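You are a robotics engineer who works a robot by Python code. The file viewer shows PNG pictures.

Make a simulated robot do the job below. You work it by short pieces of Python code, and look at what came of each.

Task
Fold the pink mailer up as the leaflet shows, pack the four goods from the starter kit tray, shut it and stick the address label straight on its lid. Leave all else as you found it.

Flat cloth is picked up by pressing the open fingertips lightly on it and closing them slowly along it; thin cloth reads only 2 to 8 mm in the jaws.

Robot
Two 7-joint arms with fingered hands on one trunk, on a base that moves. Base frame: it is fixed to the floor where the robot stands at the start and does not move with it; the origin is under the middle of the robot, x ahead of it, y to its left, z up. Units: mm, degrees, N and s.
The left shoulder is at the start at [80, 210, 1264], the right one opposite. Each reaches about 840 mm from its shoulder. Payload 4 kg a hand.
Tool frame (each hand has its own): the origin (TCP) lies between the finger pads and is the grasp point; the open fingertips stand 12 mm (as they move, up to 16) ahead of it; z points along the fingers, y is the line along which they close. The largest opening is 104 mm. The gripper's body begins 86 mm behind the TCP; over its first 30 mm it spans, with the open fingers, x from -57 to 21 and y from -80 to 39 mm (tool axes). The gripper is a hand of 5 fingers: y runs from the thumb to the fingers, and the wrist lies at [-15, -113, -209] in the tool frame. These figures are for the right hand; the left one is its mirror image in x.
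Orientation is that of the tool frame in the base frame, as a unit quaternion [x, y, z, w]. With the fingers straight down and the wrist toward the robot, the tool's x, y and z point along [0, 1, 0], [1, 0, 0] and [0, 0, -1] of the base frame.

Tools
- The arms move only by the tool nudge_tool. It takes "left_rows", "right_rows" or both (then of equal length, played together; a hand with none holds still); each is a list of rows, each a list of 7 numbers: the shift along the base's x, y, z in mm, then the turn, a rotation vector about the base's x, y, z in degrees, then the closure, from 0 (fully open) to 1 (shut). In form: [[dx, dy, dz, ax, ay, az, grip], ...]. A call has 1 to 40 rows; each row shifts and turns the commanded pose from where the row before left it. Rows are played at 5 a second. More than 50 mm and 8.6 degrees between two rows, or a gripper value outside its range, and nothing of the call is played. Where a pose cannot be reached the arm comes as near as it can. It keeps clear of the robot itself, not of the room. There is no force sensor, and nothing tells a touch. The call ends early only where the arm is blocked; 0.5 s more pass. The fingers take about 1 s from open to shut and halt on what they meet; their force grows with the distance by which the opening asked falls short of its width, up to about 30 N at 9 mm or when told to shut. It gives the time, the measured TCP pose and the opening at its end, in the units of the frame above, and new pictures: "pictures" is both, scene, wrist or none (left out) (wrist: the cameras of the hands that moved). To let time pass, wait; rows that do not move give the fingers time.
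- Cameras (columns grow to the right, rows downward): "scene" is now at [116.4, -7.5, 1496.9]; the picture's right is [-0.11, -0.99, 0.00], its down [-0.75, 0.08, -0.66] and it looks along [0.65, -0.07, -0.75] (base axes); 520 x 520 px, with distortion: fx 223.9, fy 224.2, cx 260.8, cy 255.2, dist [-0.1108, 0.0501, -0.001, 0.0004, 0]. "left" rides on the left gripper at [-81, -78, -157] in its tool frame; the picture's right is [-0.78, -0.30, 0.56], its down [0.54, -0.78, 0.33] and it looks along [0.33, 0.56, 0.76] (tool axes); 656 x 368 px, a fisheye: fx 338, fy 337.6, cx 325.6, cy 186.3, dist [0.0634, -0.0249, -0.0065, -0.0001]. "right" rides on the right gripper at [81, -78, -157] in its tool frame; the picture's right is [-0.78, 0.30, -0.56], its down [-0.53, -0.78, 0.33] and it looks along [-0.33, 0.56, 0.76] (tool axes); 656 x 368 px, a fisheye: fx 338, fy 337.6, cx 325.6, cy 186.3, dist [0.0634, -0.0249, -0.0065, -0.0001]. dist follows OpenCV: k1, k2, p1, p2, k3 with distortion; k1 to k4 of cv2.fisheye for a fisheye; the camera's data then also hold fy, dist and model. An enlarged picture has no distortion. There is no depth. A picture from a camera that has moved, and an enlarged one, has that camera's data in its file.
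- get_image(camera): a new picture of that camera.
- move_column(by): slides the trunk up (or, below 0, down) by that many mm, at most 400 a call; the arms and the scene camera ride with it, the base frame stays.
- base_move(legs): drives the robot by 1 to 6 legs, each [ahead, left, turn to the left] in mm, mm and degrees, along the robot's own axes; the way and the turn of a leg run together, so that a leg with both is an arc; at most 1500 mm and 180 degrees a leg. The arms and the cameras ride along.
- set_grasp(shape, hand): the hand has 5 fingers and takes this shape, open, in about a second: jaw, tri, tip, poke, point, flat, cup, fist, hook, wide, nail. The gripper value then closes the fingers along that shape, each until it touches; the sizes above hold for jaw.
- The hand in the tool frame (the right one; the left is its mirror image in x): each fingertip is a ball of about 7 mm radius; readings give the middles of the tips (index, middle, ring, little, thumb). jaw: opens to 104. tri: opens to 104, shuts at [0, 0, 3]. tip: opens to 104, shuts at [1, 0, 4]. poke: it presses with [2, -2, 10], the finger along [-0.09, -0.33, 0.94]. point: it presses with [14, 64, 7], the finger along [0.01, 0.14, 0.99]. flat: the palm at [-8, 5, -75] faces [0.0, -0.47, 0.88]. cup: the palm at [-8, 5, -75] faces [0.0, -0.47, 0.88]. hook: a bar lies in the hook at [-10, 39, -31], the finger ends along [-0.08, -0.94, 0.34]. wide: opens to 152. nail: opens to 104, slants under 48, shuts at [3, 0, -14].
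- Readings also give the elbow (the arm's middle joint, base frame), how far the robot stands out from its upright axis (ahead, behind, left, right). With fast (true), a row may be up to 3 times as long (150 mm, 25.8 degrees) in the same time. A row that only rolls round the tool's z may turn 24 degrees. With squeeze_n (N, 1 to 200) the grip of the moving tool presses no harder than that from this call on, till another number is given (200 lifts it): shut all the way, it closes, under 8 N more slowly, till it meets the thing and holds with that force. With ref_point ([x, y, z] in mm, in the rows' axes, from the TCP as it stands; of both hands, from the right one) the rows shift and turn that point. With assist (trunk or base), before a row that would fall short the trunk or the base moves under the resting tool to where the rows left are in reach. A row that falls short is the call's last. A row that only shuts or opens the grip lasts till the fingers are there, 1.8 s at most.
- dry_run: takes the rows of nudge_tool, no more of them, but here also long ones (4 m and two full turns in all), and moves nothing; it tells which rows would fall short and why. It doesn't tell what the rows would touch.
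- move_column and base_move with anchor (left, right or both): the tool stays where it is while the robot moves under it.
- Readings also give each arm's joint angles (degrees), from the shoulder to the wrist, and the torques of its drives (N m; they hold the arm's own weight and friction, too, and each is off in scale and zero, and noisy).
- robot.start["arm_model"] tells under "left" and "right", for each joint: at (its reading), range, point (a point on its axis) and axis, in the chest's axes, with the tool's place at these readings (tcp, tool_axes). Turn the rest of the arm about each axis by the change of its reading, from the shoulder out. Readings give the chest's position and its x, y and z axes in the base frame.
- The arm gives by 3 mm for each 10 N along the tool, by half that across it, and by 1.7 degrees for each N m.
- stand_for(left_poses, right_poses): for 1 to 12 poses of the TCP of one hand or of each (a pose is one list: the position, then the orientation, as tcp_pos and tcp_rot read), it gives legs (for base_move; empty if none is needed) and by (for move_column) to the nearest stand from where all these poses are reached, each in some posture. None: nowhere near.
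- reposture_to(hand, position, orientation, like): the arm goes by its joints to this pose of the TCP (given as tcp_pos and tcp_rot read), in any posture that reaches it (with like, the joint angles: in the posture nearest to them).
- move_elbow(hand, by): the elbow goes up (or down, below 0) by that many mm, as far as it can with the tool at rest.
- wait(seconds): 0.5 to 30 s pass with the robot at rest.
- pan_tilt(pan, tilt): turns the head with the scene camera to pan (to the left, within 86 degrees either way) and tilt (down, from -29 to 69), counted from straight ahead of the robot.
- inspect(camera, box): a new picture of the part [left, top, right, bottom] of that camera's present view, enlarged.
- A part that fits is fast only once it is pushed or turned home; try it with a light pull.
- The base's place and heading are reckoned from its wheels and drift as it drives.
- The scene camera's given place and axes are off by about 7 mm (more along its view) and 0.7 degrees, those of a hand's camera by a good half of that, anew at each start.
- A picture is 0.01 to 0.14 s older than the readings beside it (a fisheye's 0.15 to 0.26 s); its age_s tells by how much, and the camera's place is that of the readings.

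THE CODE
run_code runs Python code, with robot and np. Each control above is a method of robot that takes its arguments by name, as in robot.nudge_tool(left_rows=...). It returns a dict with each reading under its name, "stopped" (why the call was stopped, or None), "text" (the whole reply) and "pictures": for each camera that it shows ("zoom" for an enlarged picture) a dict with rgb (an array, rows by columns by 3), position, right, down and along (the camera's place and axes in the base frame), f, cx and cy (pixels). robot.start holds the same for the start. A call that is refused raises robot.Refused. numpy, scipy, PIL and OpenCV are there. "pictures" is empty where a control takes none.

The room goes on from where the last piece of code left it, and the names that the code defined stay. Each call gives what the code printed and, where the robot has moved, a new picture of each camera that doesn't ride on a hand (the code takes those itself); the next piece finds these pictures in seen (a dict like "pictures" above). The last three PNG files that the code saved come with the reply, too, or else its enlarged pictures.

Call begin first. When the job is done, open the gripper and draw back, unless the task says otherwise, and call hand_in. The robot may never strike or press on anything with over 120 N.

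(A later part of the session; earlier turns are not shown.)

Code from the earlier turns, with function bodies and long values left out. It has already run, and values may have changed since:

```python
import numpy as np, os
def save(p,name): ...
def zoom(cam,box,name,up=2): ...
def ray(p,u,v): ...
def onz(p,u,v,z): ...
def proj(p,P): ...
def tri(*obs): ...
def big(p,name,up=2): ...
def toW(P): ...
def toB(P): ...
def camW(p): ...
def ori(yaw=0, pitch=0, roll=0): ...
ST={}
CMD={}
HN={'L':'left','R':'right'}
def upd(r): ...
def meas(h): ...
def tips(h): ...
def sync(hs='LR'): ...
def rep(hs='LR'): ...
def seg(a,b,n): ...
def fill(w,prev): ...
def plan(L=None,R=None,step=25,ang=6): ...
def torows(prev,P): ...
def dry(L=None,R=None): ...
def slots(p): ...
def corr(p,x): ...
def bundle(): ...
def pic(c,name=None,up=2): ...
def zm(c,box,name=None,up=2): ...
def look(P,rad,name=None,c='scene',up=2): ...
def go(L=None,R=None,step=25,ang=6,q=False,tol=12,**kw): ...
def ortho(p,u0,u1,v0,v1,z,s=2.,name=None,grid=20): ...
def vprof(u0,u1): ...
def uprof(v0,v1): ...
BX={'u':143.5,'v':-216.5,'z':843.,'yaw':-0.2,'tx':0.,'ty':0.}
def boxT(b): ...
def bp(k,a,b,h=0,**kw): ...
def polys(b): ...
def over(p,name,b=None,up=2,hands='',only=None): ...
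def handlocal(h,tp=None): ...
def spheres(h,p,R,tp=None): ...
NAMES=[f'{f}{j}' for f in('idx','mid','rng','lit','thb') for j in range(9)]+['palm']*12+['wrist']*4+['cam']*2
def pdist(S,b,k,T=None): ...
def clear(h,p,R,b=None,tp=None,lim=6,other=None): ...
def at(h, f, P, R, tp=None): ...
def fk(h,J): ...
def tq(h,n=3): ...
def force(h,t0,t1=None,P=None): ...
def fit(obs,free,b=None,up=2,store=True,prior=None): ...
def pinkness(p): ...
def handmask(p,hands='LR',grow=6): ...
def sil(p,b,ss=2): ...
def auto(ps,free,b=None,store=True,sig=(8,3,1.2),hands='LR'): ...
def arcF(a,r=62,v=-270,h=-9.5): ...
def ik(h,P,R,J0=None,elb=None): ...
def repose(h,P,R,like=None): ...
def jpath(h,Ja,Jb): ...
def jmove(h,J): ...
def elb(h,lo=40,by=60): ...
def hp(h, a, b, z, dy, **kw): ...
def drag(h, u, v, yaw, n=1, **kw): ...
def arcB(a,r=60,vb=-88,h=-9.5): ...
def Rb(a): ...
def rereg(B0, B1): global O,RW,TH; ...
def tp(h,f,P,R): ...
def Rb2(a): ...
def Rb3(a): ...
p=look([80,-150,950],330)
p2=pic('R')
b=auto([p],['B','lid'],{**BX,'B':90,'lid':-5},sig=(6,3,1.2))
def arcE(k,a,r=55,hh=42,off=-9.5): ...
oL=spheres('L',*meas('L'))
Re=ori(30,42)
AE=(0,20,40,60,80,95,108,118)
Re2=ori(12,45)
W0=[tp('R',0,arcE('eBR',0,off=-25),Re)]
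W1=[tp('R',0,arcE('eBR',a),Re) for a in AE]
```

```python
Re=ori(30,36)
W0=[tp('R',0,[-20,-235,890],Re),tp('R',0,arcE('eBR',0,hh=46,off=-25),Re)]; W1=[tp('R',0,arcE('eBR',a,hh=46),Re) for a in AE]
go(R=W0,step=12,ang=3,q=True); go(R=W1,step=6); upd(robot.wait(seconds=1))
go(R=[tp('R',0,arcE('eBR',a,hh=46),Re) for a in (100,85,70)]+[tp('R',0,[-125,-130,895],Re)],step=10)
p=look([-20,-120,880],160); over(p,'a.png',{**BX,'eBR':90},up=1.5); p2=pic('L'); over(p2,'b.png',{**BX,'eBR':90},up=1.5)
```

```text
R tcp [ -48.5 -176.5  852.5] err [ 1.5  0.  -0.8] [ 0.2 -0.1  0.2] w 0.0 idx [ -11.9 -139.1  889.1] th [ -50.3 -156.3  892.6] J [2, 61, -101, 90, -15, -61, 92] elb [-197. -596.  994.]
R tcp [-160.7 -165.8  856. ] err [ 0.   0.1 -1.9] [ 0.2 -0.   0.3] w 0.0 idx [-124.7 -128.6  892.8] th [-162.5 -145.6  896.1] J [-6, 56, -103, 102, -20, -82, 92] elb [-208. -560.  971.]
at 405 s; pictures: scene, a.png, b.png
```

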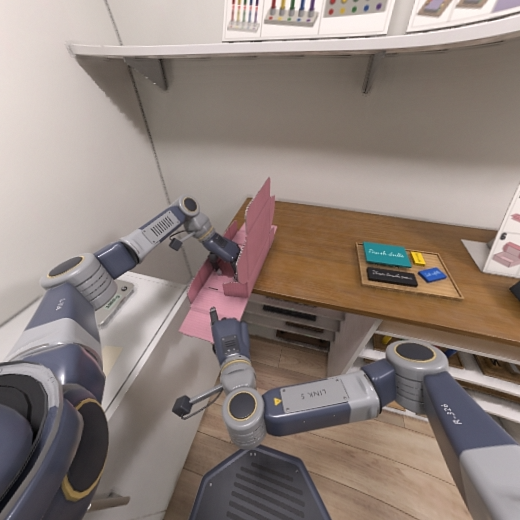

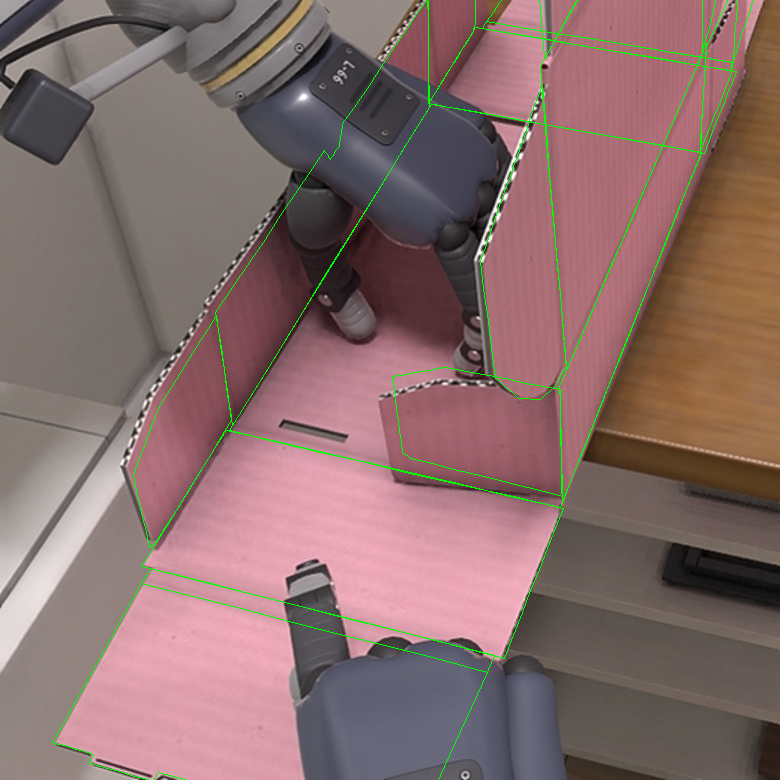

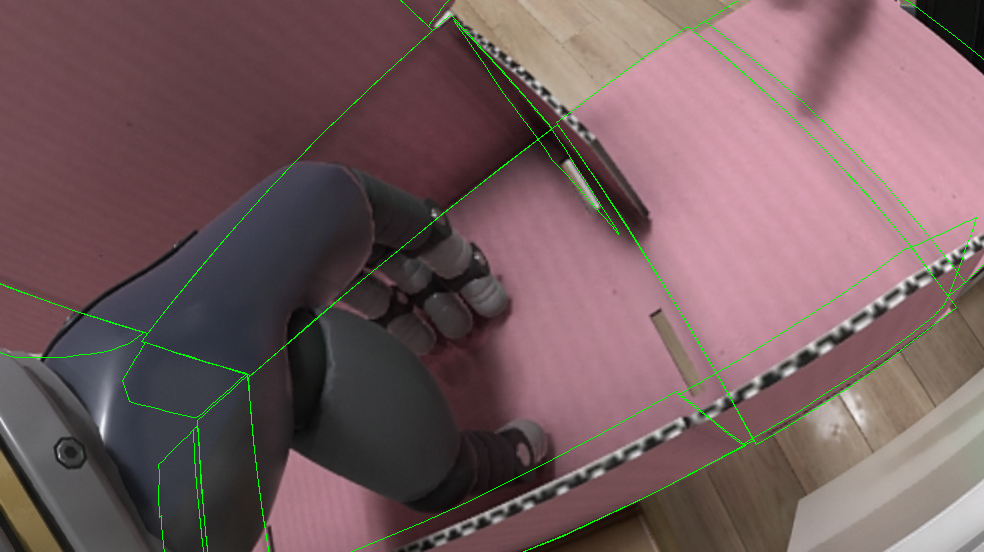

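```python
fit([(p,'eBR',130,-185.5,381,398),(p,'eBR',82,-185.5,394,478),(p,'eFR',-130,-185.5,125,465),(p,'eFR',-143.5,-162,158,400)],['eBR','F'],{**BX,'eBR':85},up=1.5)
go(R=[tp('R',0,arcE('eBR',a,hh=46),Re) for a in (75,90,105,117,125)],step=7); upd(robot.wait(seconds=1))
go(R=[tp('R',0,arcE('eBR',a,hh=46),Re) for a in (105,85,70)]+[tp('R',0,[-125,-130,895],Re)],step=10,q=True)
Re2=ori(15,36); AE=(0,20,40,60,80,95,108,117,125)
W0=[tp('R',0,[-125,-20,892],Re2),tp('R',0,arcE('eFR',0,hh=47,off=-22),Re2)]; W1=[tp('R',0,arcE('eFR',a,hh=47),Re2) for a in AE]
for w in W0: print(clear('R',*w,other=oL))
if dry(R=W0+W1):
    go(R=W0,step=12,ang=3); go(R=W1,step=6); upd(robot.wait(seconds=1))
    go(R=[tp('R',0,arcE('eFR',a,hh=47),Re2) for a in (105,85,70)]+[tp('R',0,[-125,-130,895],Re)],step=10)
p=look([-20,-120,880],160); over(p,'a.png',{**BX,'eBR':90,'eFR':90},up=1.5); p2=pic('L'); over(p2,'b.png',{**BX,'eBR':90,'eFR':90},up=1.5)
```

```text
{'eBR': 79.4, 'F': 92.5} res 5.7
R tcp [ -43.4 -177.5  851.3] err [-0.7  0.9 -2.4] [ 0.3 -0.4  0.3] w 96.1 idx [  -7.6 -140.4  888.4] th [ -45.5 -157.4  891.5] J [2, 62, -101, 89, -16, -60, 93] elb [-195. -598.  996.]


DRY: every row is in reach
R tcp [-126.6  -42.4  852.5] err [ 1.   1.9 -3.2] [0.  0.  0.4] w 96.1 idx [-82.1 -15.9 887.7] th [-123.1  -22.3  892.6] J [-42, 60, -80, 60, -14, -84, 96] elb [-254. -403.  984.]
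R tcp [ -50.2 -117.9  850.4] err [ 0.   0.3 -2.1] [0.  0.  0.4] w 0.2 idx [ -4.3 -91.  887.1] th [-46.7 -97.9 890.5] J [-22, 58, -86, 71, -15, -77, 93] elb [-217. -485.  979.]
R tcp [-157.9 -165.4  857.7] err [ 3.8  0.9 -0.9] [ 0.  -0.3 -0.1] w 0.2 idx [-120.2 -127.9  894.7] th [-159.7 -145.1  897.8] J [-5, 54, -102, 101, -22, -80, 90] elb [-215. -564.  962.]
at 430 s; pictures: scene, a.png, b.png
```

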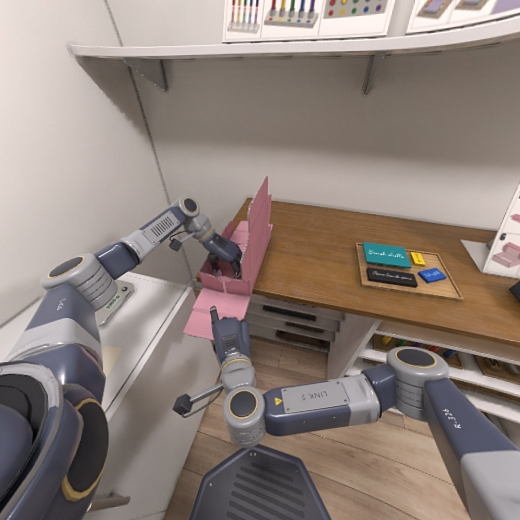

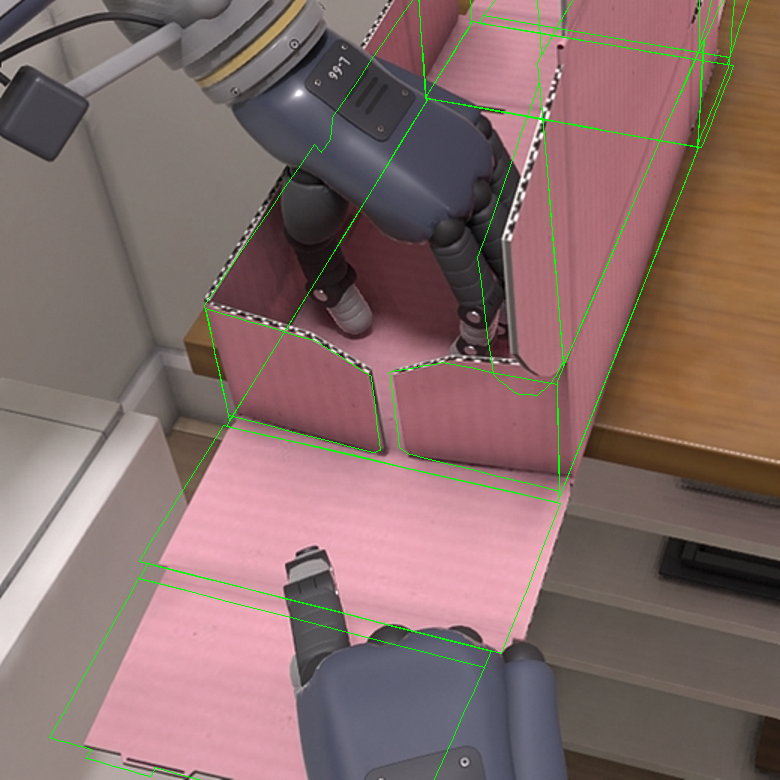

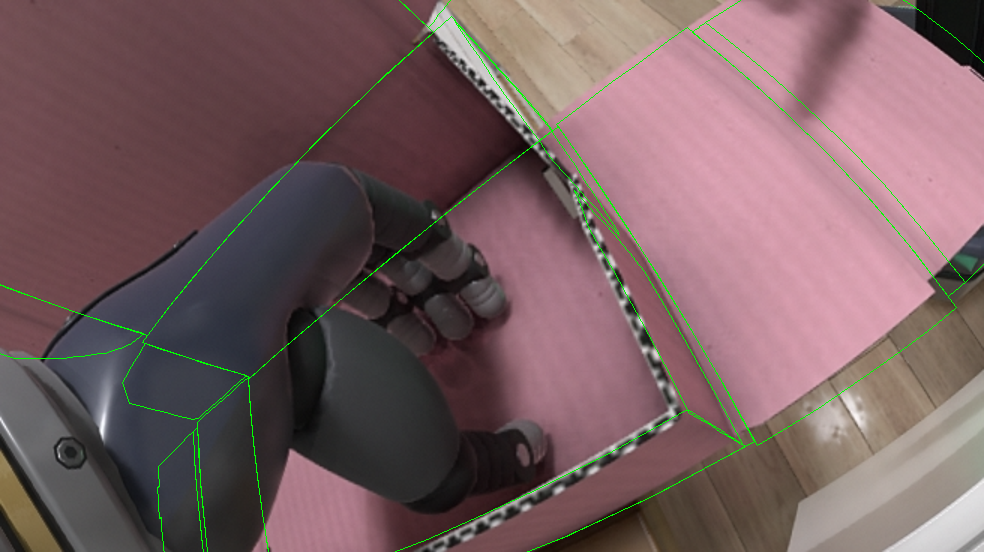

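```python
BX.update(eBR=88,eFR=88,yaw=-90)
go(R=tp('R',0,[-150,-330,930],ori(30,36)),q=True); upd(robot.set_grasp(shape='jaw',hand='right')); CMD['R'][2]=0
P0=CMD['L'][0]; go(L=[(P0+[0,0,18],None),(P0+[62,-8,18],None)],step=8)
p=look([40,-120,920],260); auto([p],['u','v','yaw'],sig=(6,2,1.2)); auto([p],['u','v','yaw','B','lid','F','SR'],sig=(3,1.2)); over(p,'a.png')
p2=pic('R'); over(p2,'b.png',up=1.5)
```

```text
L tcp [  94.8 -108.4  868.3] err [-1.8  2.2  2.3] [-0.3 -0.   0.2] w 41.5 idx [  87.5 -135.3  864.9] th [ 95.8 -79.5 865.2] J [23, 82, -77, 16, 112, -92, -100] elb [-189.  -13. 1094.]
{'u': 88.3, 'v': -114.5, 'yaw': -88.3}
{'u': 90.5, 'v': -114.5, 'yaw': -88.5, 'B': 93.0, 'lid': -4.3, 'F': 89.8, 'SR': -1.6}
at 437 s; pictures: scene, a.png, b.png
```

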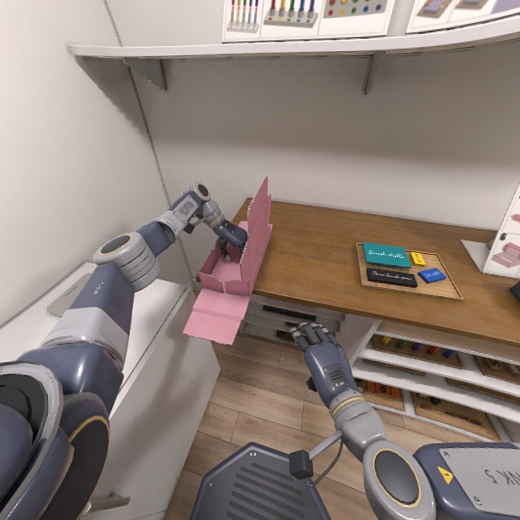

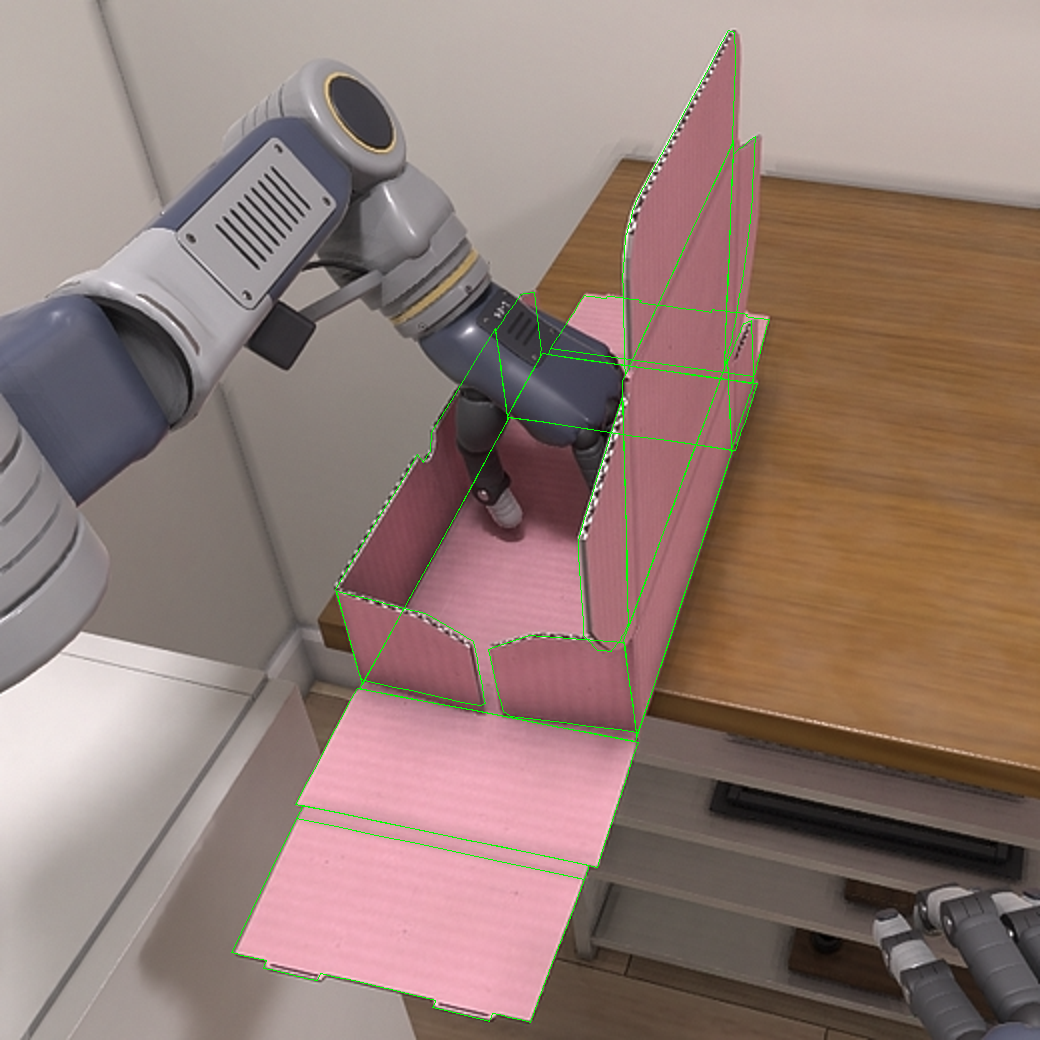

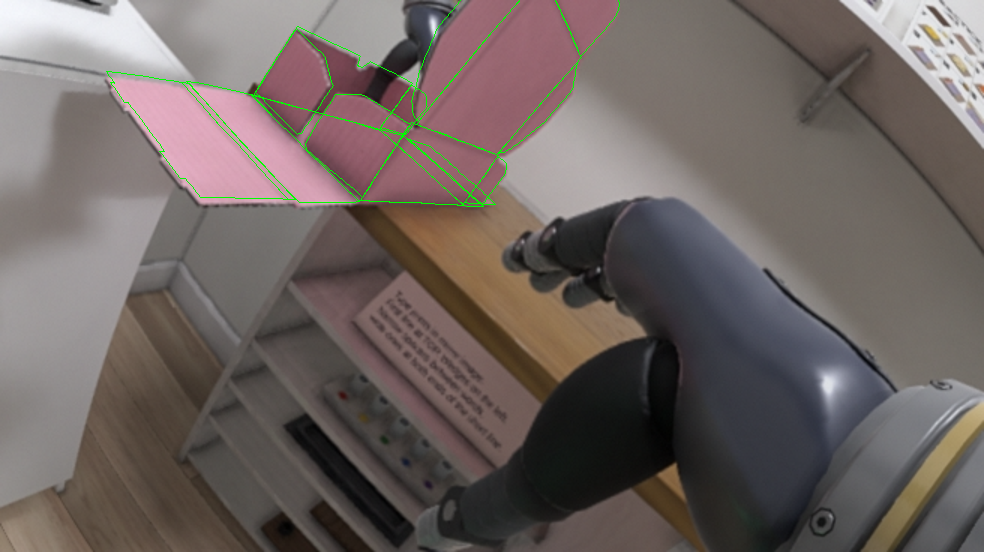

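```python
go(L=hp('L',-8,5,862,12),step=6); t0L=tq('L'); go(L=hp('L',-8,5,849,12),step=3); print(force('L',t0L))
oL=spheres('L',*meas('L'))
def SP(s,x,h,a=0):  # point x inward of side s's bottom crease, h above it, a along the box depth
    return bp('floor',a,(118-x)*(1 if s=='L' else -1),h)
def sideA(a,r=132,off=11): return (-r*np.cos(np.radians(a))-off*np.sin(np.radians(a)), r*np.sin(np.radians(a))-off*np.cos(np.radians(a)))
def RA(a): return ori(BX['yaw']+90+np.interp(a,[0,60,90],[40,15,0]),np.interp(a,[0,45,90],[55,48,35]))
print(ST['right_fingertips'])
WA=[tp('R',1,SP('R',-185,-25,30),RA(0)),tp('R',1,SP('R',-150,-25,0),RA(0))]
AA=(0,15,30,45,60,75,88)
WA+=[tp('R',1,SP('R',*sideA(a,140,13),-5),RA(a)) for a in AA]
for a,w in zip((0,0)+AA,WA): J,e=ik('R',*w); print(a,w[0],clear('R',*w,{'SR':a},other=oL),J.round(),round(e),fk('R',J)[0][5])
pre=[tp('R',1,[-215,-220,890],RA(0)),tp('R',1,[-215,-160,830],RA(0))]
dry(R=pre+WA)
```

```text
L tcp [  91.  -105.6  862.5] err [-4.2  0.8  0.5] [0.1 0.2 0.2] w 41.5 idx [  91.3 -133.4  858.9] th [ 84.  -77.5 859.7] J [34, 80, -82, 36, 114, -78, -79] elb [-220.   39. 1082.]
L tcp [  92.5 -107.6  854.8] err [-2.8 -1.2  5.8] [-0.2 -0.1  0. ] w 42.0 idx [  93.3 -135.4  850.9] th [ 85.6 -79.6 851.8] J [33, 80, -82, 34, 114, -78, -81] elb [-217.   35. 1081.]
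[-1.1  2.2 13.4]
[[5.5, 57.4, 3.2], [-10.6, 59.2, 3.4], [-28.2, 59.8, 0.3], [-42.6, 57.2, -19.4], [0.2, -59.6, 2.7]]
0 [-246.2 -168.6  771.5]  [  -4.   40. -127.   86.  -62.  -82.  117.] 0 [-413.4 -336.4  798.4]
0 [-212.  -137.7  771.5] IR:rng6:-0 [  -9.   41. -119.   80.  -59.  -75.  118.] 0 [-379.2 -305.6  798.4]
0 [-202.1 -132.5  783.5] IR:lit8:-6 [  -8.   43. -117.   81.  -59.  -73.  117.] 0 [-369.3 -300.3  810.4]
15 [-203.8 -129.7  821.7] IR:lit8:-7 [ -14.   45. -111.   87.  -49.  -81.  107.] 0 [-387.2 -277.5  858.3]
30 [-195.8 -126.1  858.3] IR:lit8:-5 [ -19.   48. -103.   90.  -40.  -88.   99.] 0 [-392.8 -252.3  904.5]
45 [-178.7 -121.8  891.1] IR:rng7:-1 [-25.  51. -94.  90. -33. -93.  94.] 0 [-386.4 -225.   946.7]
60 [-155.2 -117.2  919.3] IR:rng8:1 [-29.  55. -85.  87. -26. -97.  88.] 0 [-368.1 -195.8  992.3]
75 [-125.4 -110.8  940. ] IR:rng8:3 [-34.  60. -76.  79. -20. -99.  85.] 0 [-340.7 -159.9 1029.8]
88 [ -96.  -104.5  950.8] IR:mid8:5 [ -38.   64.  -69.   70.  -16. -100.   84.] 0 [-309.2 -128.7 1054.9]
DRY: every row is in reach
at 443 s; pictures: scene
```

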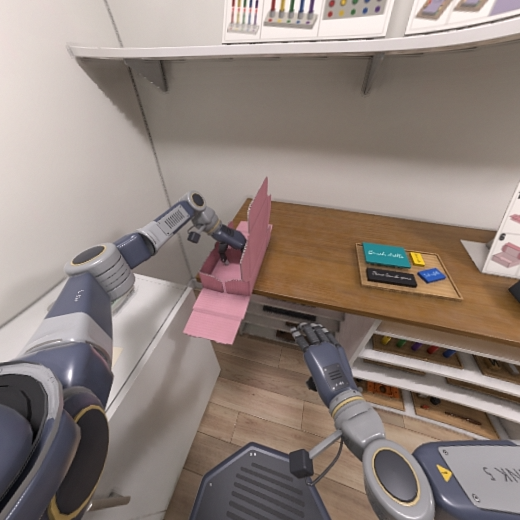

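```python
WA[0]=tp('R',1,SP('R',-185,-32,30),RA(0)); WA[1]=tp('R',1,SP('R',-148,-32,0),RA(0))
go(R=[tp('R',1,[-205,-250,885],RA(0)),tp('R',1,[-215,-200,815],RA(0))]+WA[:2],step=20)
go(R=WA[2:7],step=8,ang=3)
p=look([-20,-120,920],220); b=auto([p],['SR','PR'],{**BX,'SR':55,'PR':5},store=False); over(p,'a.png',b,up=1.5)
p2=pic('L'); over(p2,'b.png',b,up=1.5)
```

```text
R tcp [-208.5 -139.2  764.8] err [ 1.5 -1.5  0.3] [-0.2  0.1  0.1] w 98.6 idx [-185.4 -111.3  809.8] th [-232.7 -160.4  714.6] J [0, 32, -113, 79, -71, -65, 114] elb [-301. -580.  886.]
R tcp [-155.2 -116.1  916.4] err [-0.   1.1 -2.9] [ 0.3 -0.1  0.2] w 98.6 idx [-115.   -98.5  953.9] th [-194.7 -127.5  873.1] J [-33, 43, -69, 88, -40, -90, 78] elb [-285. -475.  908.]
{'SR': 52.3, 'PR': 15.1}
at 452 s; pictures: scene, a.png, b.png
```

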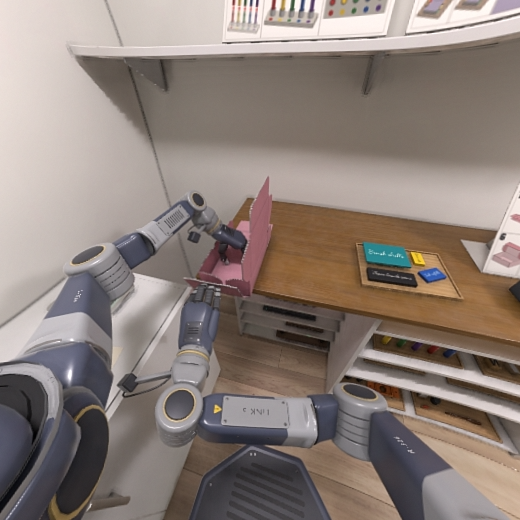

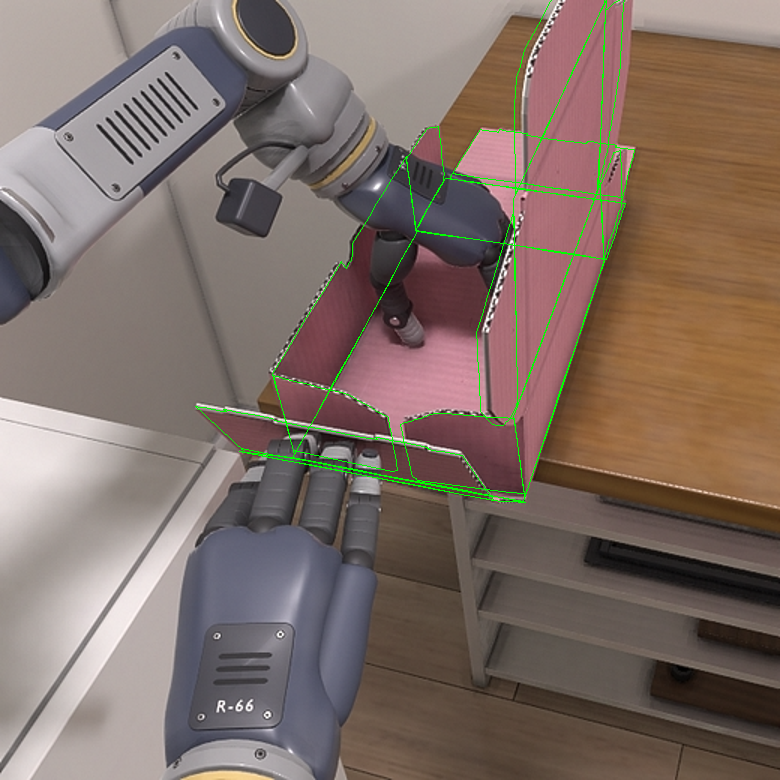

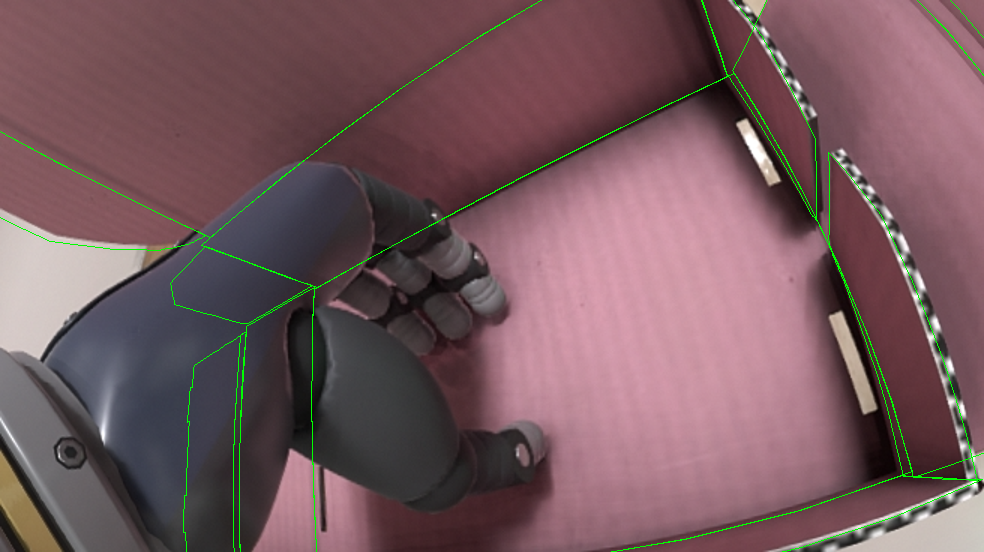

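```python
def armS(h):
    Ps=fk(h,ST[HN[h]+'_joint angles'])[0]
    return np.vstack([spheres(h,*meas(h)),np.c_[np.linspace(Ps[5],Ps[3],10),np.full(10,42)]])
NAMES+=['fore']*10
def jawtips(h,g):
    d=(104*(1-g)+14)/2
    t=np.array([[6,d,3.5],[-10.7,d,3.8],[-27,d+.5,0],[-42.5,d,-13 if g>.3 else -19],[0,-d,2.8]])
    if h=='L': t[:,0]*=-1
    return t
def rollpose(h,s,x,hh,pitch,g,a=-3,dyaw=0,roll=0):
    R=ori(BX['yaw']+(90 if s=='R' else -90)+dyaw,pitch,roll); t=jawtips(h,g)
    return (at(h,1,SP(s,x,hh,a),R,t),R,g)
RB=[(-45,132,38,0),(-11,137,35,0),(15,133,35,0),(40,119,33,0),(56,99,30,0.2),(60,80,25,0.4),(54,56,15,0.51),(42,39,8,0.64),(28,28,3,0.78),(17,25,0,0.89)]
FA=[(75,10),(90,0),(90,25),(90,52),(90,78),(90,97),(90,122),(90,146),(90,165),(90,178)]
oL=armS('L')
for q,(S_,f) in zip(RB,FA):
    w=rollpose('R','R',*q,a=0); print(q,clear('R',w[0],w[1],{'SR':S_,'PR':f/2,'IR':f/2},tp=jawtips('R',q[3]),other=oL))
dry(R=[rollpose('R','R',*q,a=0) for q in RB])
```

```text
(-45, 132, 38, 0) 
(-11, 137, 35, 0) IR:mid8:3 other:cam-fore:12
(15, 133, 35, 0) IR:mid8:2 other:cam-fore:7
(40, 119, 33, 0) IR:mid8:1 other:cam-fore:8
(56, 99, 30, 0.2) IR:mid8:1 other:cam-fore:8
(60, 80, 25, 0.4) eFR:thb8:3 SR:thb8:2 IR:mid8:1 other:cam-fore:3
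(54, 56, 15, 0.51) eFR:thb8:2 SR:thb8:1 IR:mid8:0 other:cam-fore:-5
(42, 39, 8, 0.64) eFR:thb8:2 SR:thb8:1 IR:mid8:1 other:cam-fore:-7
(28, 28, 3, 0.78) eFR:thb8:2 SR:thb8:1 IR:mid8:0 other:cam-fore:-7
(17, 25, 0, 0.89) eFR:thb8:1 SR:thb8:0 IR:mid8:0 other:cam-fore:-9
DRY: every row is in reach
at 452 s; pictures: scene
```

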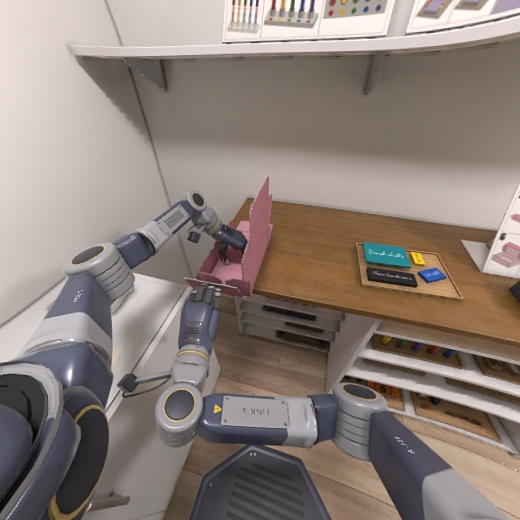

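```python
Pt=CMD['L'][0]+CMD['L'][1]@np.array(ST['left_fingertips'][4]); Rn=ori(BX['yaw']+10,12)
go(L=tp('L',4,Pt+[0,0,-1],Rn),ang=2); oL=armS('L'); print(clear('L',*meas('L')))
for q,(S_,f) in zip(RB,FA):
    w=rollpose('R','R',*q,a=3,dyaw=6); print(q,clear('R',w[0],w[1],{'SR':S_,'PR':f/2,'IR':f/2},tp=jawtips('R',q[3]),other=oL,lim=8))
W=[rollpose('R','R',*q,a=3,dyaw=6) for q in RB]
go(R=W[:3],step=6,ang=3)
p=look([-20,-120,920],220); b={**BX,'SR':88,'PR':14,'IR':14}; over(p,'a.png',b,up=1.5)
p2=pic('L'); over(p2,'b.png',b,up=1.5)
```

```text
L tcp [  91.5 -104.   861.4] err [-2.5  1.3  7.5] [ 0.6 -0.1  0.3] w 41.7 idx [  90.5 -133.2  862.3] th [ 84.7 -77.1 852.6] J [34, 77, -75, 29, 119, -82, -90] elb [-223.   34. 1064.]
floor:thb8:2 F:thb3:2 table:thb8:5
(-45, 132, 38, 0) 
(-11, 137, 35, 0) IR:mid8:3
(15, 133, 35, 0) IR:mid8:2 other:cam-fore:23
(40, 119, 33, 0) IR:mid8:1
(56, 99, 30, 0.2) IR:mid8:1 other:cam-fore:25
(60, 80, 25, 0.4) eBR:thb8:4 eFR:thb8:4 SR:thb8:2 IR:mid8:1 other:cam-fore:22
(54, 56, 15, 0.51) eBR:thb8:3 eFR:thb8:3 SR:thb8:2 IR:idx8:-1 WR:palm:7 other:cam-fore:18
(42, 39, 8, 0.64) eBR:thb8:4 eFR:thb8:3 SR:thb8:2 IR:idx8:-0 other:cam-fore:14
(28, 28, 3, 0.78) eBR:thb8:5 eFR:thb8:3 SR:thb8:2 IR:idx8:-1 other:cam-fore:11
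(17, 25, 0, 0.89) eBR:thb8:5 eFR:thb8:2 SR:thb8:1 IR:idx8:-2 other:cam-fore:10
R tcp [ -62.1 -115.5  942.4] err [ 1.8  0.6 -2.9] [-0.1 -0.5  0.3] w 98.3 idx [ -14.7 -103.4  973.1] th [-109.9 -121.7  906.4] J [-35, 54, -56, 75, -27, -88, 72] elb [-258. -444.  949.]
at 459 s; pictures: scene, a.png, b.png
```

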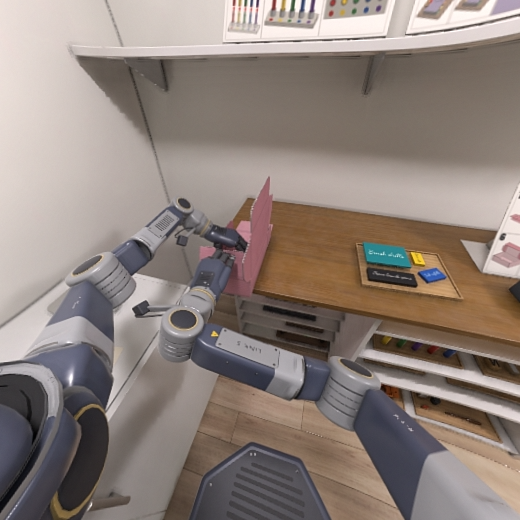

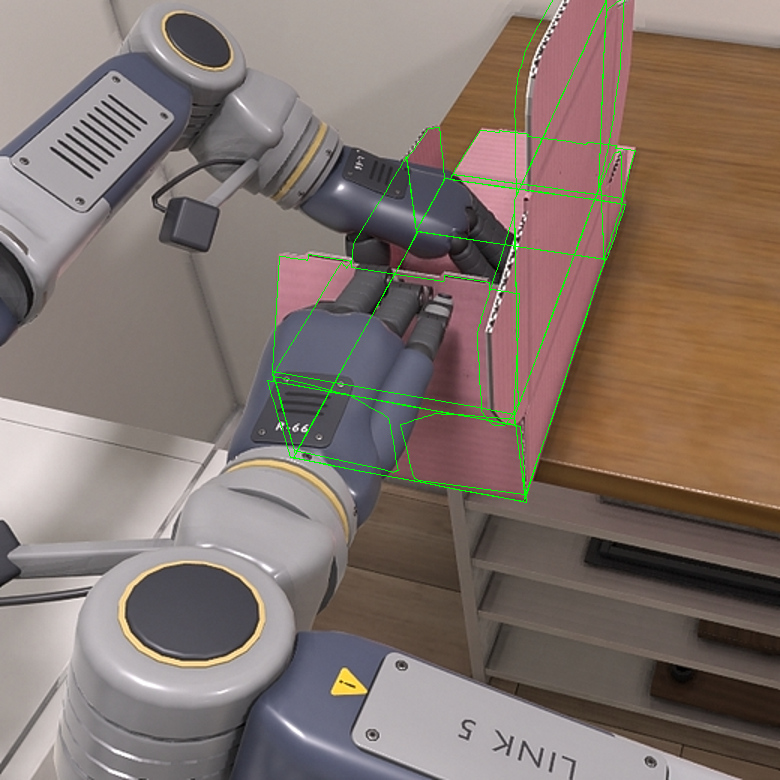

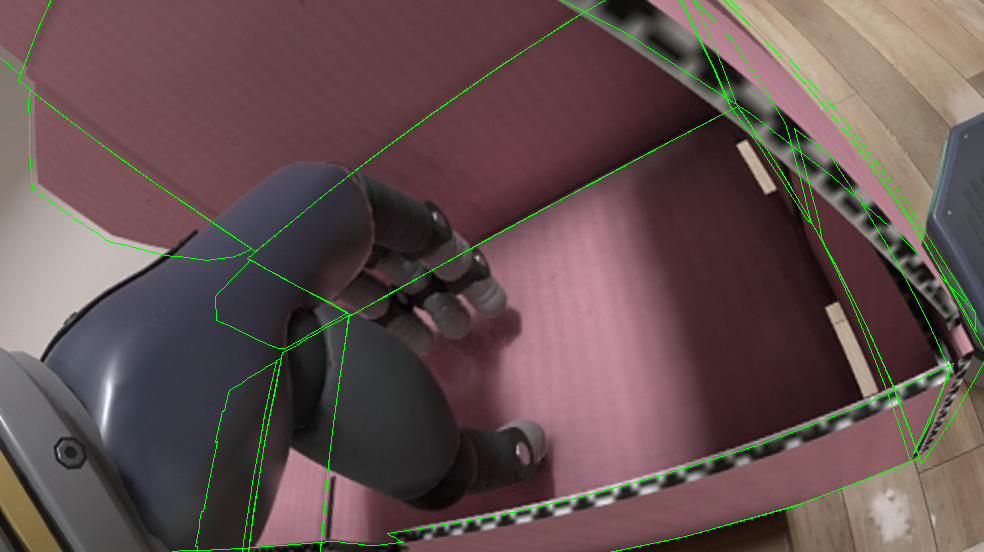

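```python
go(R=W[3:6],step=4,ang=2)
b={**BX,'SR':90,'PR':49,'IR':49}
p2=pic('L'); over(p2,'b.png',b,up=1.5); p3=pic('R'); over(p3,'a.png',b,up=1.5); rep('L'); print(ST['right_fingertips'])
```

```text
R tcp [  -4.8 -111.1  909.5] err [-0.   2.  -0.8] [ 0.3 -0.3  0.3] w 53.6 idx [  25.6 -100.8  920. ] th [ -33.  -115.   893.5] J [-35, 58, -49, 61, -16, -78, 68] elb [-247. -440.  963.]
L tcp [  91.4 -104.   861.5] err [-2.6  1.3  7.6] [0.5 0.  0.3] w 41.1 idx [  90.4 -133.2  862.5] th [ 86.8 -78.  852.9] J [34, 77, -75, 29, 119, -82, -90] elb [-227.   32. 1061.]
[[5.0, 39.0, 3.2], [-11.5, 39.3, 4.3], [-26.8, 38.5, -0.3], [-42.4, 41.3, -12.4], [0.1, -40.2, 2.7]]
at 464 s; pictures: scene, b.png, a.png
```

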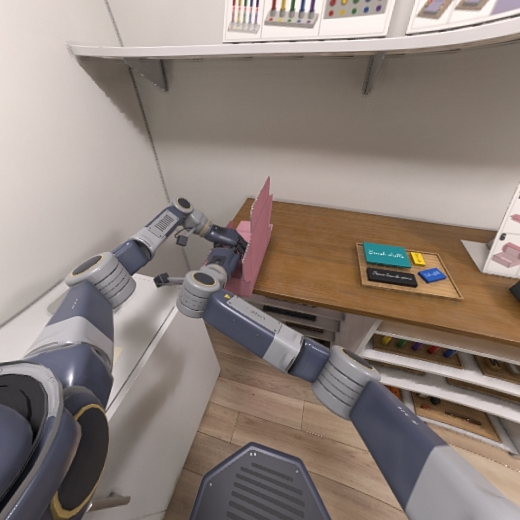

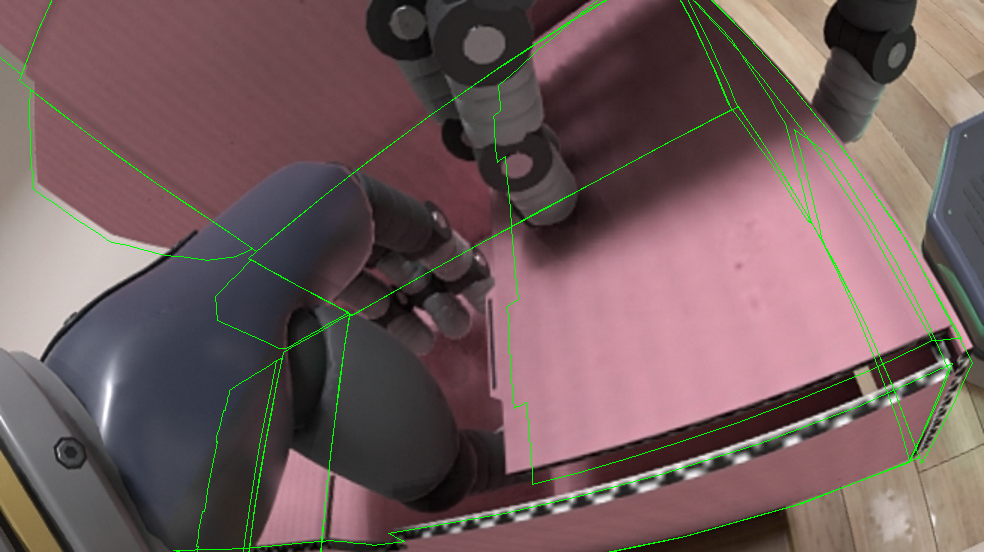

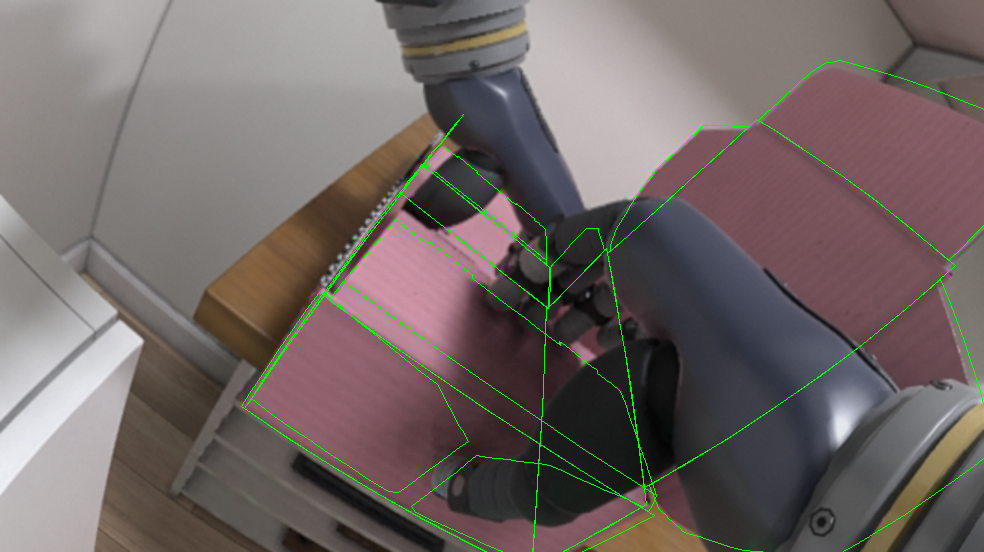

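```python
BX['u']+=3
W=[rollpose('R','R',*q,a=3,dyaw=4) for q in RB]
go(R=W[6:8],step=3,ang=1.5,squeeze_n=25); upd(robot.wait(seconds=0.5))
b={**BX,'SR':90,'PR':73,'IR':73}
p2=pic('L'); over(p2,'a.png',b,up=1.5); print(ST['right_fingertips'])
go(R=W[8:9],step=3,ang=1.5); upd(robot.wait(seconds=0.5))
b={**BX,'SR':90,'PR':82,'IR':82}
p2=pic('L'); over(p2,'b.png',b,up=1.5); rep('L'); print(ST['right_fingertips'])
```

```text
R tcp [  -8.2 -110.5  881.2] err [ 1.1  0.7 -1. ] [ 0.5 -0.2  0.2] w 39.0 idx [  16.9 -101.7  881.3] th [ -33.5 -112.9  876.2] J [-38, 64, -42, 49, -2, -80, 62] elb [-245. -415.  991.]
[[5.5, 24.5, 3.8], [-11.3, 25.9, 3.6], [-26.7, 21.0, 0.8], [-42.4, 21.9, -12.2], [0.8, -26.7, 3.0]]
R tcp [ -14.5 -109.5  875.5] err [1.5 1.5 1.7] [ 0.3 -0.5 -0.1] w 23.2 idx [   3.3 -101.5  874. ] th [ -30.1 -110.7  872.9] J [-39, 65, -39, 46, 1, -82, 60] elb [-244. -407.  997.]
L tcp [  93.6 -103.9  860.5] err [-0.4  1.5  6.6] [ 0.5 -0.3  0.4] w 42.1 idx [  92.7 -133.   861.5] th [ 88.  -77.3 851.5] J [34, 77, -75, 29, 119, -82, -90] elb [-227.   35. 1062.]
[[5.8, 19.9, 4.3], [-11.5, 19.0, 2.0], [-27.6, 17.5, 0.3], [-43.3, 17.0, -12.2], [0.0, -16.8, 2.0]]
at 471 s; pictures: scene, a.png, b.png
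```

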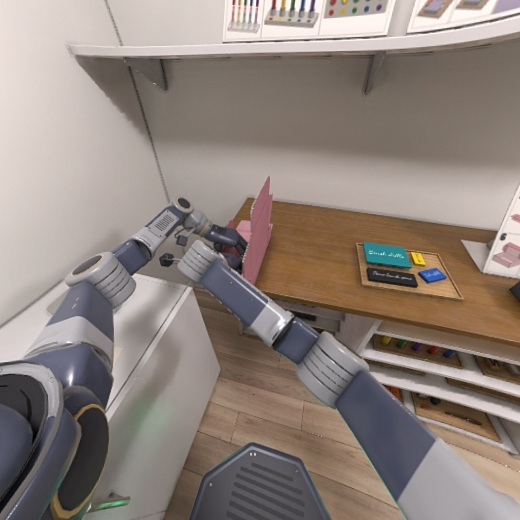

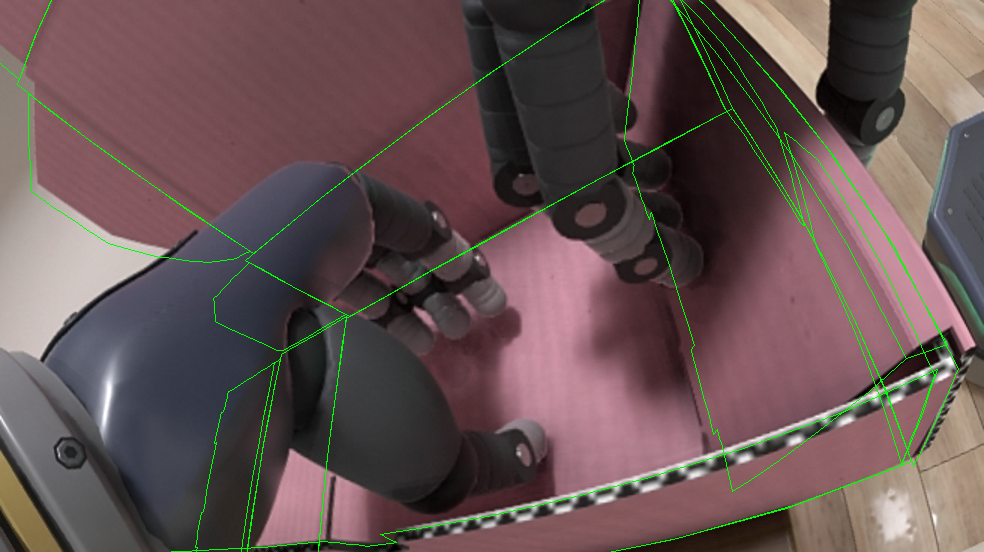

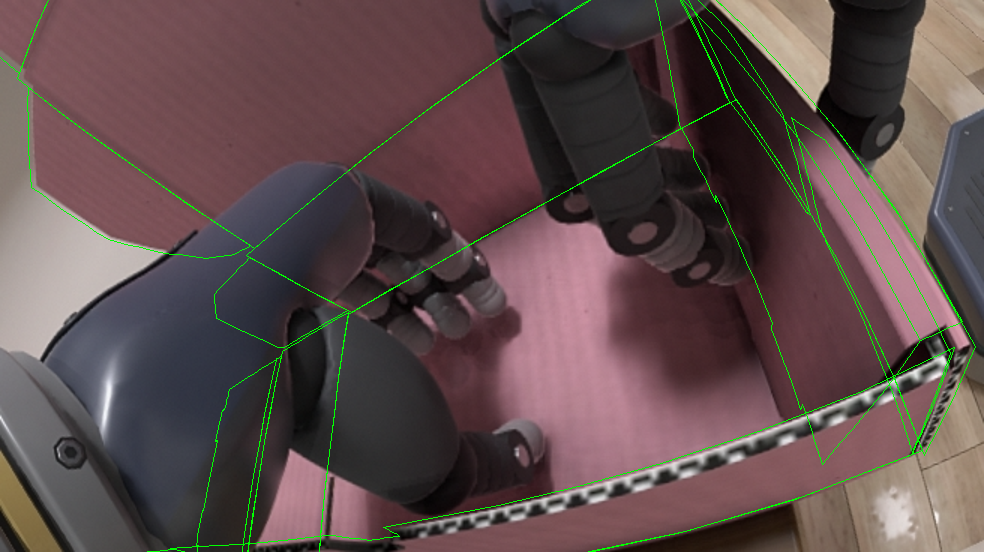

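```python
go(R=W[9],step=2,ang=1.5); upd(robot.wait(seconds=0.5)); print(ST['right_fingertips'])
go(R=(None,None,1.0),squeeze_n=25); upd(robot.wait(seconds=1)); print(ST['right_fingertips'],ST['right_width'])
b={**BX,'SR':90,'PR':90,'IR':90}
p2=pic('L'); over(p2,'a.png',b,up=1.5); zm('L',[400,20,656,330],'b.png',1.5); rep()
```

```text
R tcp [ -16.2 -109.1  873.7] err [4.9 1.5 1.9] [ 0.4 -0.7  0.3] w 20.3 idx [   1.4 -101.1  870.8] th [ -32.  -109.4  870.7] J [-39, 66, -38, 45, 3, -82, 58] elb [-245. -405. 1000.]
[[6.2, 18.3, 3.2], [-11.3, 17.3, 2.9], [-27.5, 16.3, -1.0], [-43.8, 15.5, -12.2], [1.3, -15.8, 2.8]]
R tcp [ -16.2 -108.9  873.6] err [4.9 1.7 1.8] [ 0.4 -0.7  0.3] w 20.6 idx [   1.5 -102.1  871.2] th [ -31.2 -110.6  871.1] J [-39, 66, -38, 45, 3, -82, 58] elb [-245. -405. 1000.]
[[5.0, 18.3, 2.7], [-12.0, 17.2, 1.4], [-27.5, 16.3, -1.0], [-43.8, 15.5, -12.2], [-0.2, -15.1, 2.3]] 20.7
L tcp [  93.2 -104.3  860.8] err [-0.8  1.1  6.9] [ 0.5 -0.2  0.4] w 41.6 idx [  92.2 -133.4  861.8] th [ 87.8 -77.4 852.6] J [34, 77, -75, 29, 119, -82, -90] elb [-225.   38. 1063.]
R tcp [ -15.4 -109.9  873.9] err [5.7 0.8 2.1] [ 0.4 -0.7  0.3] w 21.0 idx [   2.3 -103.   871.5] th [ -28.9 -110.9  871.7] J [-39, 66, -38, 45, 3, -82, 58] elb [-245. -405. 1000.]
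at 474 s; pictures: scene, a.png, b.png
```

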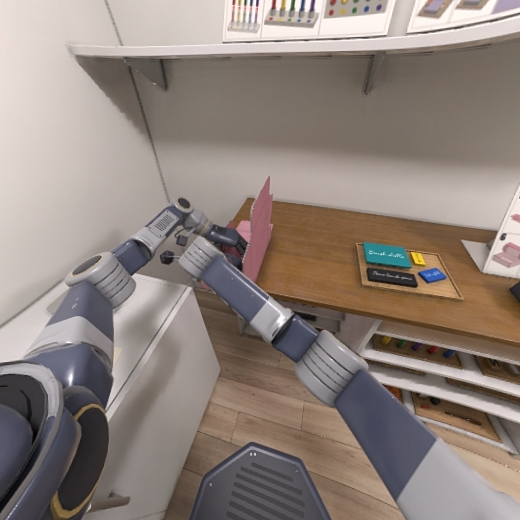

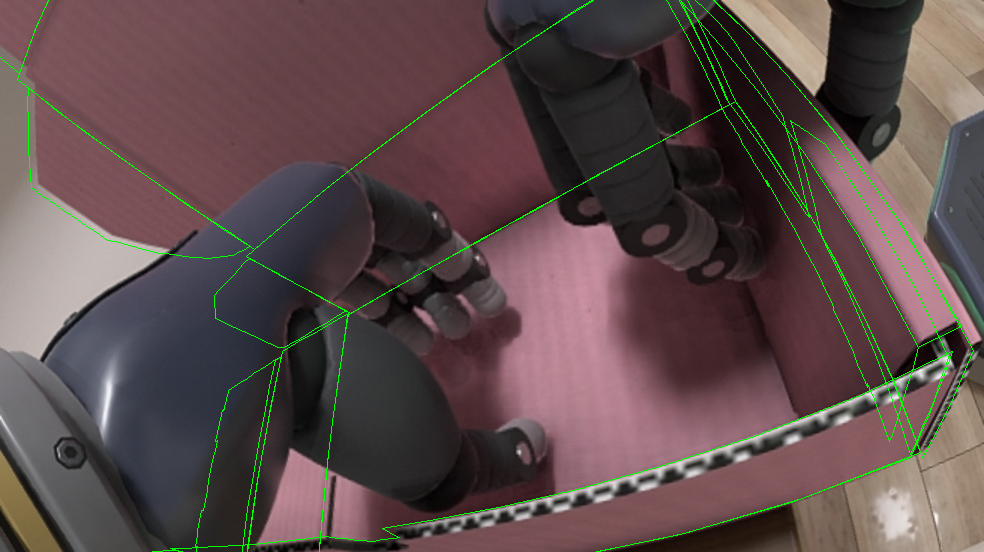

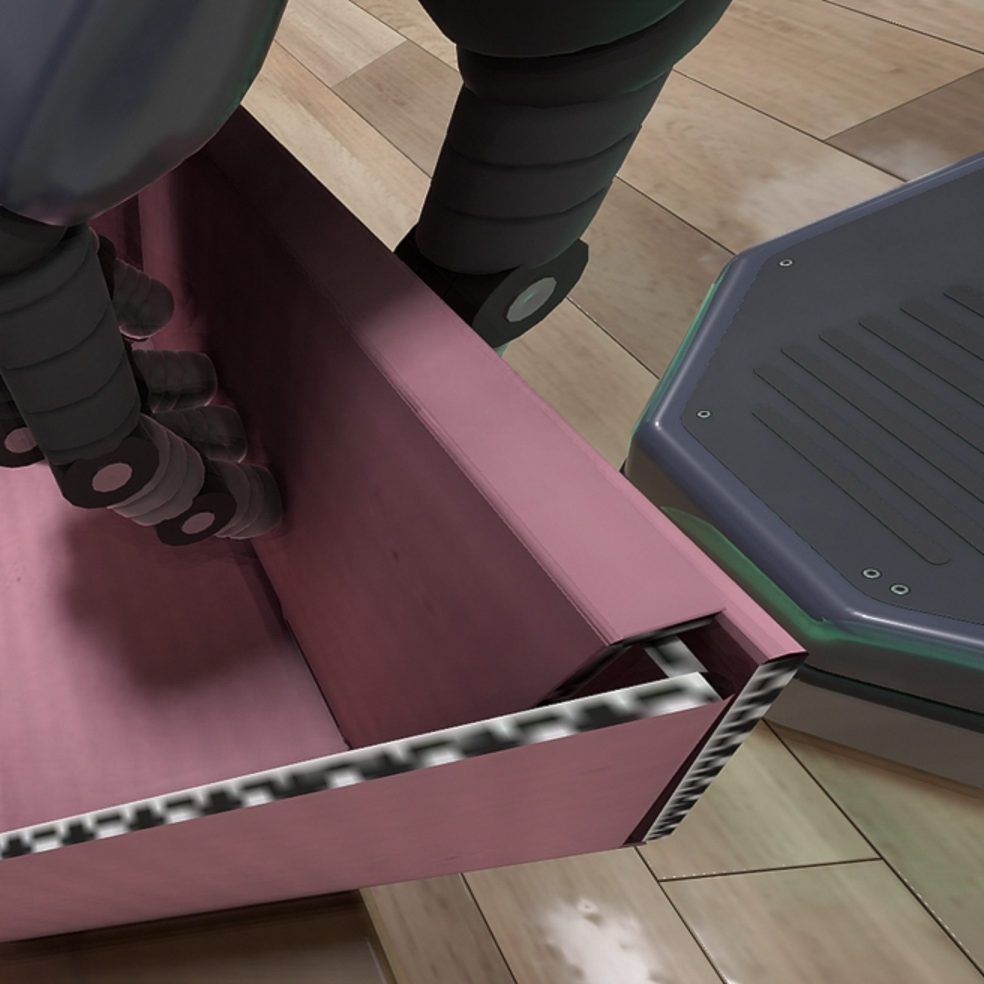

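```python
P0=CMD['R'][0].copy(); Rr=ori(BX['yaw']+92,0)
go(R=(P0+[5,0,0],Rr,0.76),squeeze_n=200); upd(robot.wait(seconds=0.5))
go(R=(P0+[7,0,-14],Rr,0.74),step=3)
go(R=(P0+[4,0,-14],Rr,1.0)); upd(robot.wait(seconds=1.5)); print(ST['right_fingertips'],ST['right_width'])
p2=pic('L'); zm('L',[400,20,656,330],'b.png',1.5); rep()
```

```text
R tcp [ -14.4 -110.3  872.5] err [1.7 0.4 0.7] [ 0.3 -0.4  0.7] w 24.8 idx [   5.6 -103.   869.5] th [ -32.4 -110.9  869.1] J [-40, 67, -38, 43, 3, -82, 60] elb [-246. -402. 1005.]
R tcp [ -11.  -110.2  857.6] err [ 3.1  0.4 -0.2] [ 0.1 -0.4  0.4] w 26.7 idx [  11.1 -103.1  854. ] th [ -30.8 -112.   854.9] J [-40, 66, -38, 42, 3, -80, 60] elb [-248. -402. 1000.]
R tcp [ -18.9 -111.4  854.4] err [-1.8 -0.7 -3.4] [ 0.  -0.2  0.5] w 20.3 idx [  -4.7 -104.7  851.4] th [ -29.6 -112.1  854.1] J [-40, 65, -38, 42, 3, -81, 60] elb [-249. -402.  997.]
[[5.2, 11.1, 2.7], [-10.6, 11.2, 2.0], [-27.4, 11.9, -1.0], [-44.1, 12.7, -12.2], [0.0, -8.4, 0.3]] 12.3
L tcp [  94.1 -104.1  862.7] err [0.  1.3 8.8] [ 0.5 -0.6  0. ] w 41.8 idx [  92.9 -133.2  863.6] th [ 89.1 -76.  853.6] J [34, 77, -75, 28, 119, -82, -90] elb [-225.   33. 1062.]
R tcp [ -17.5 -110.3  855. ] err [-0.3  0.3 -2.8] [ 0.  -0.2  0.5] w 11.9 idx [  -6.9 -103.   852.2] th [ -25.2 -111.1  853.8] J [-40, 65, -38, 42, 3, -81, 60] elb [-249. -402.  997.]
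at 480 s; pictures: scene, b.png
```

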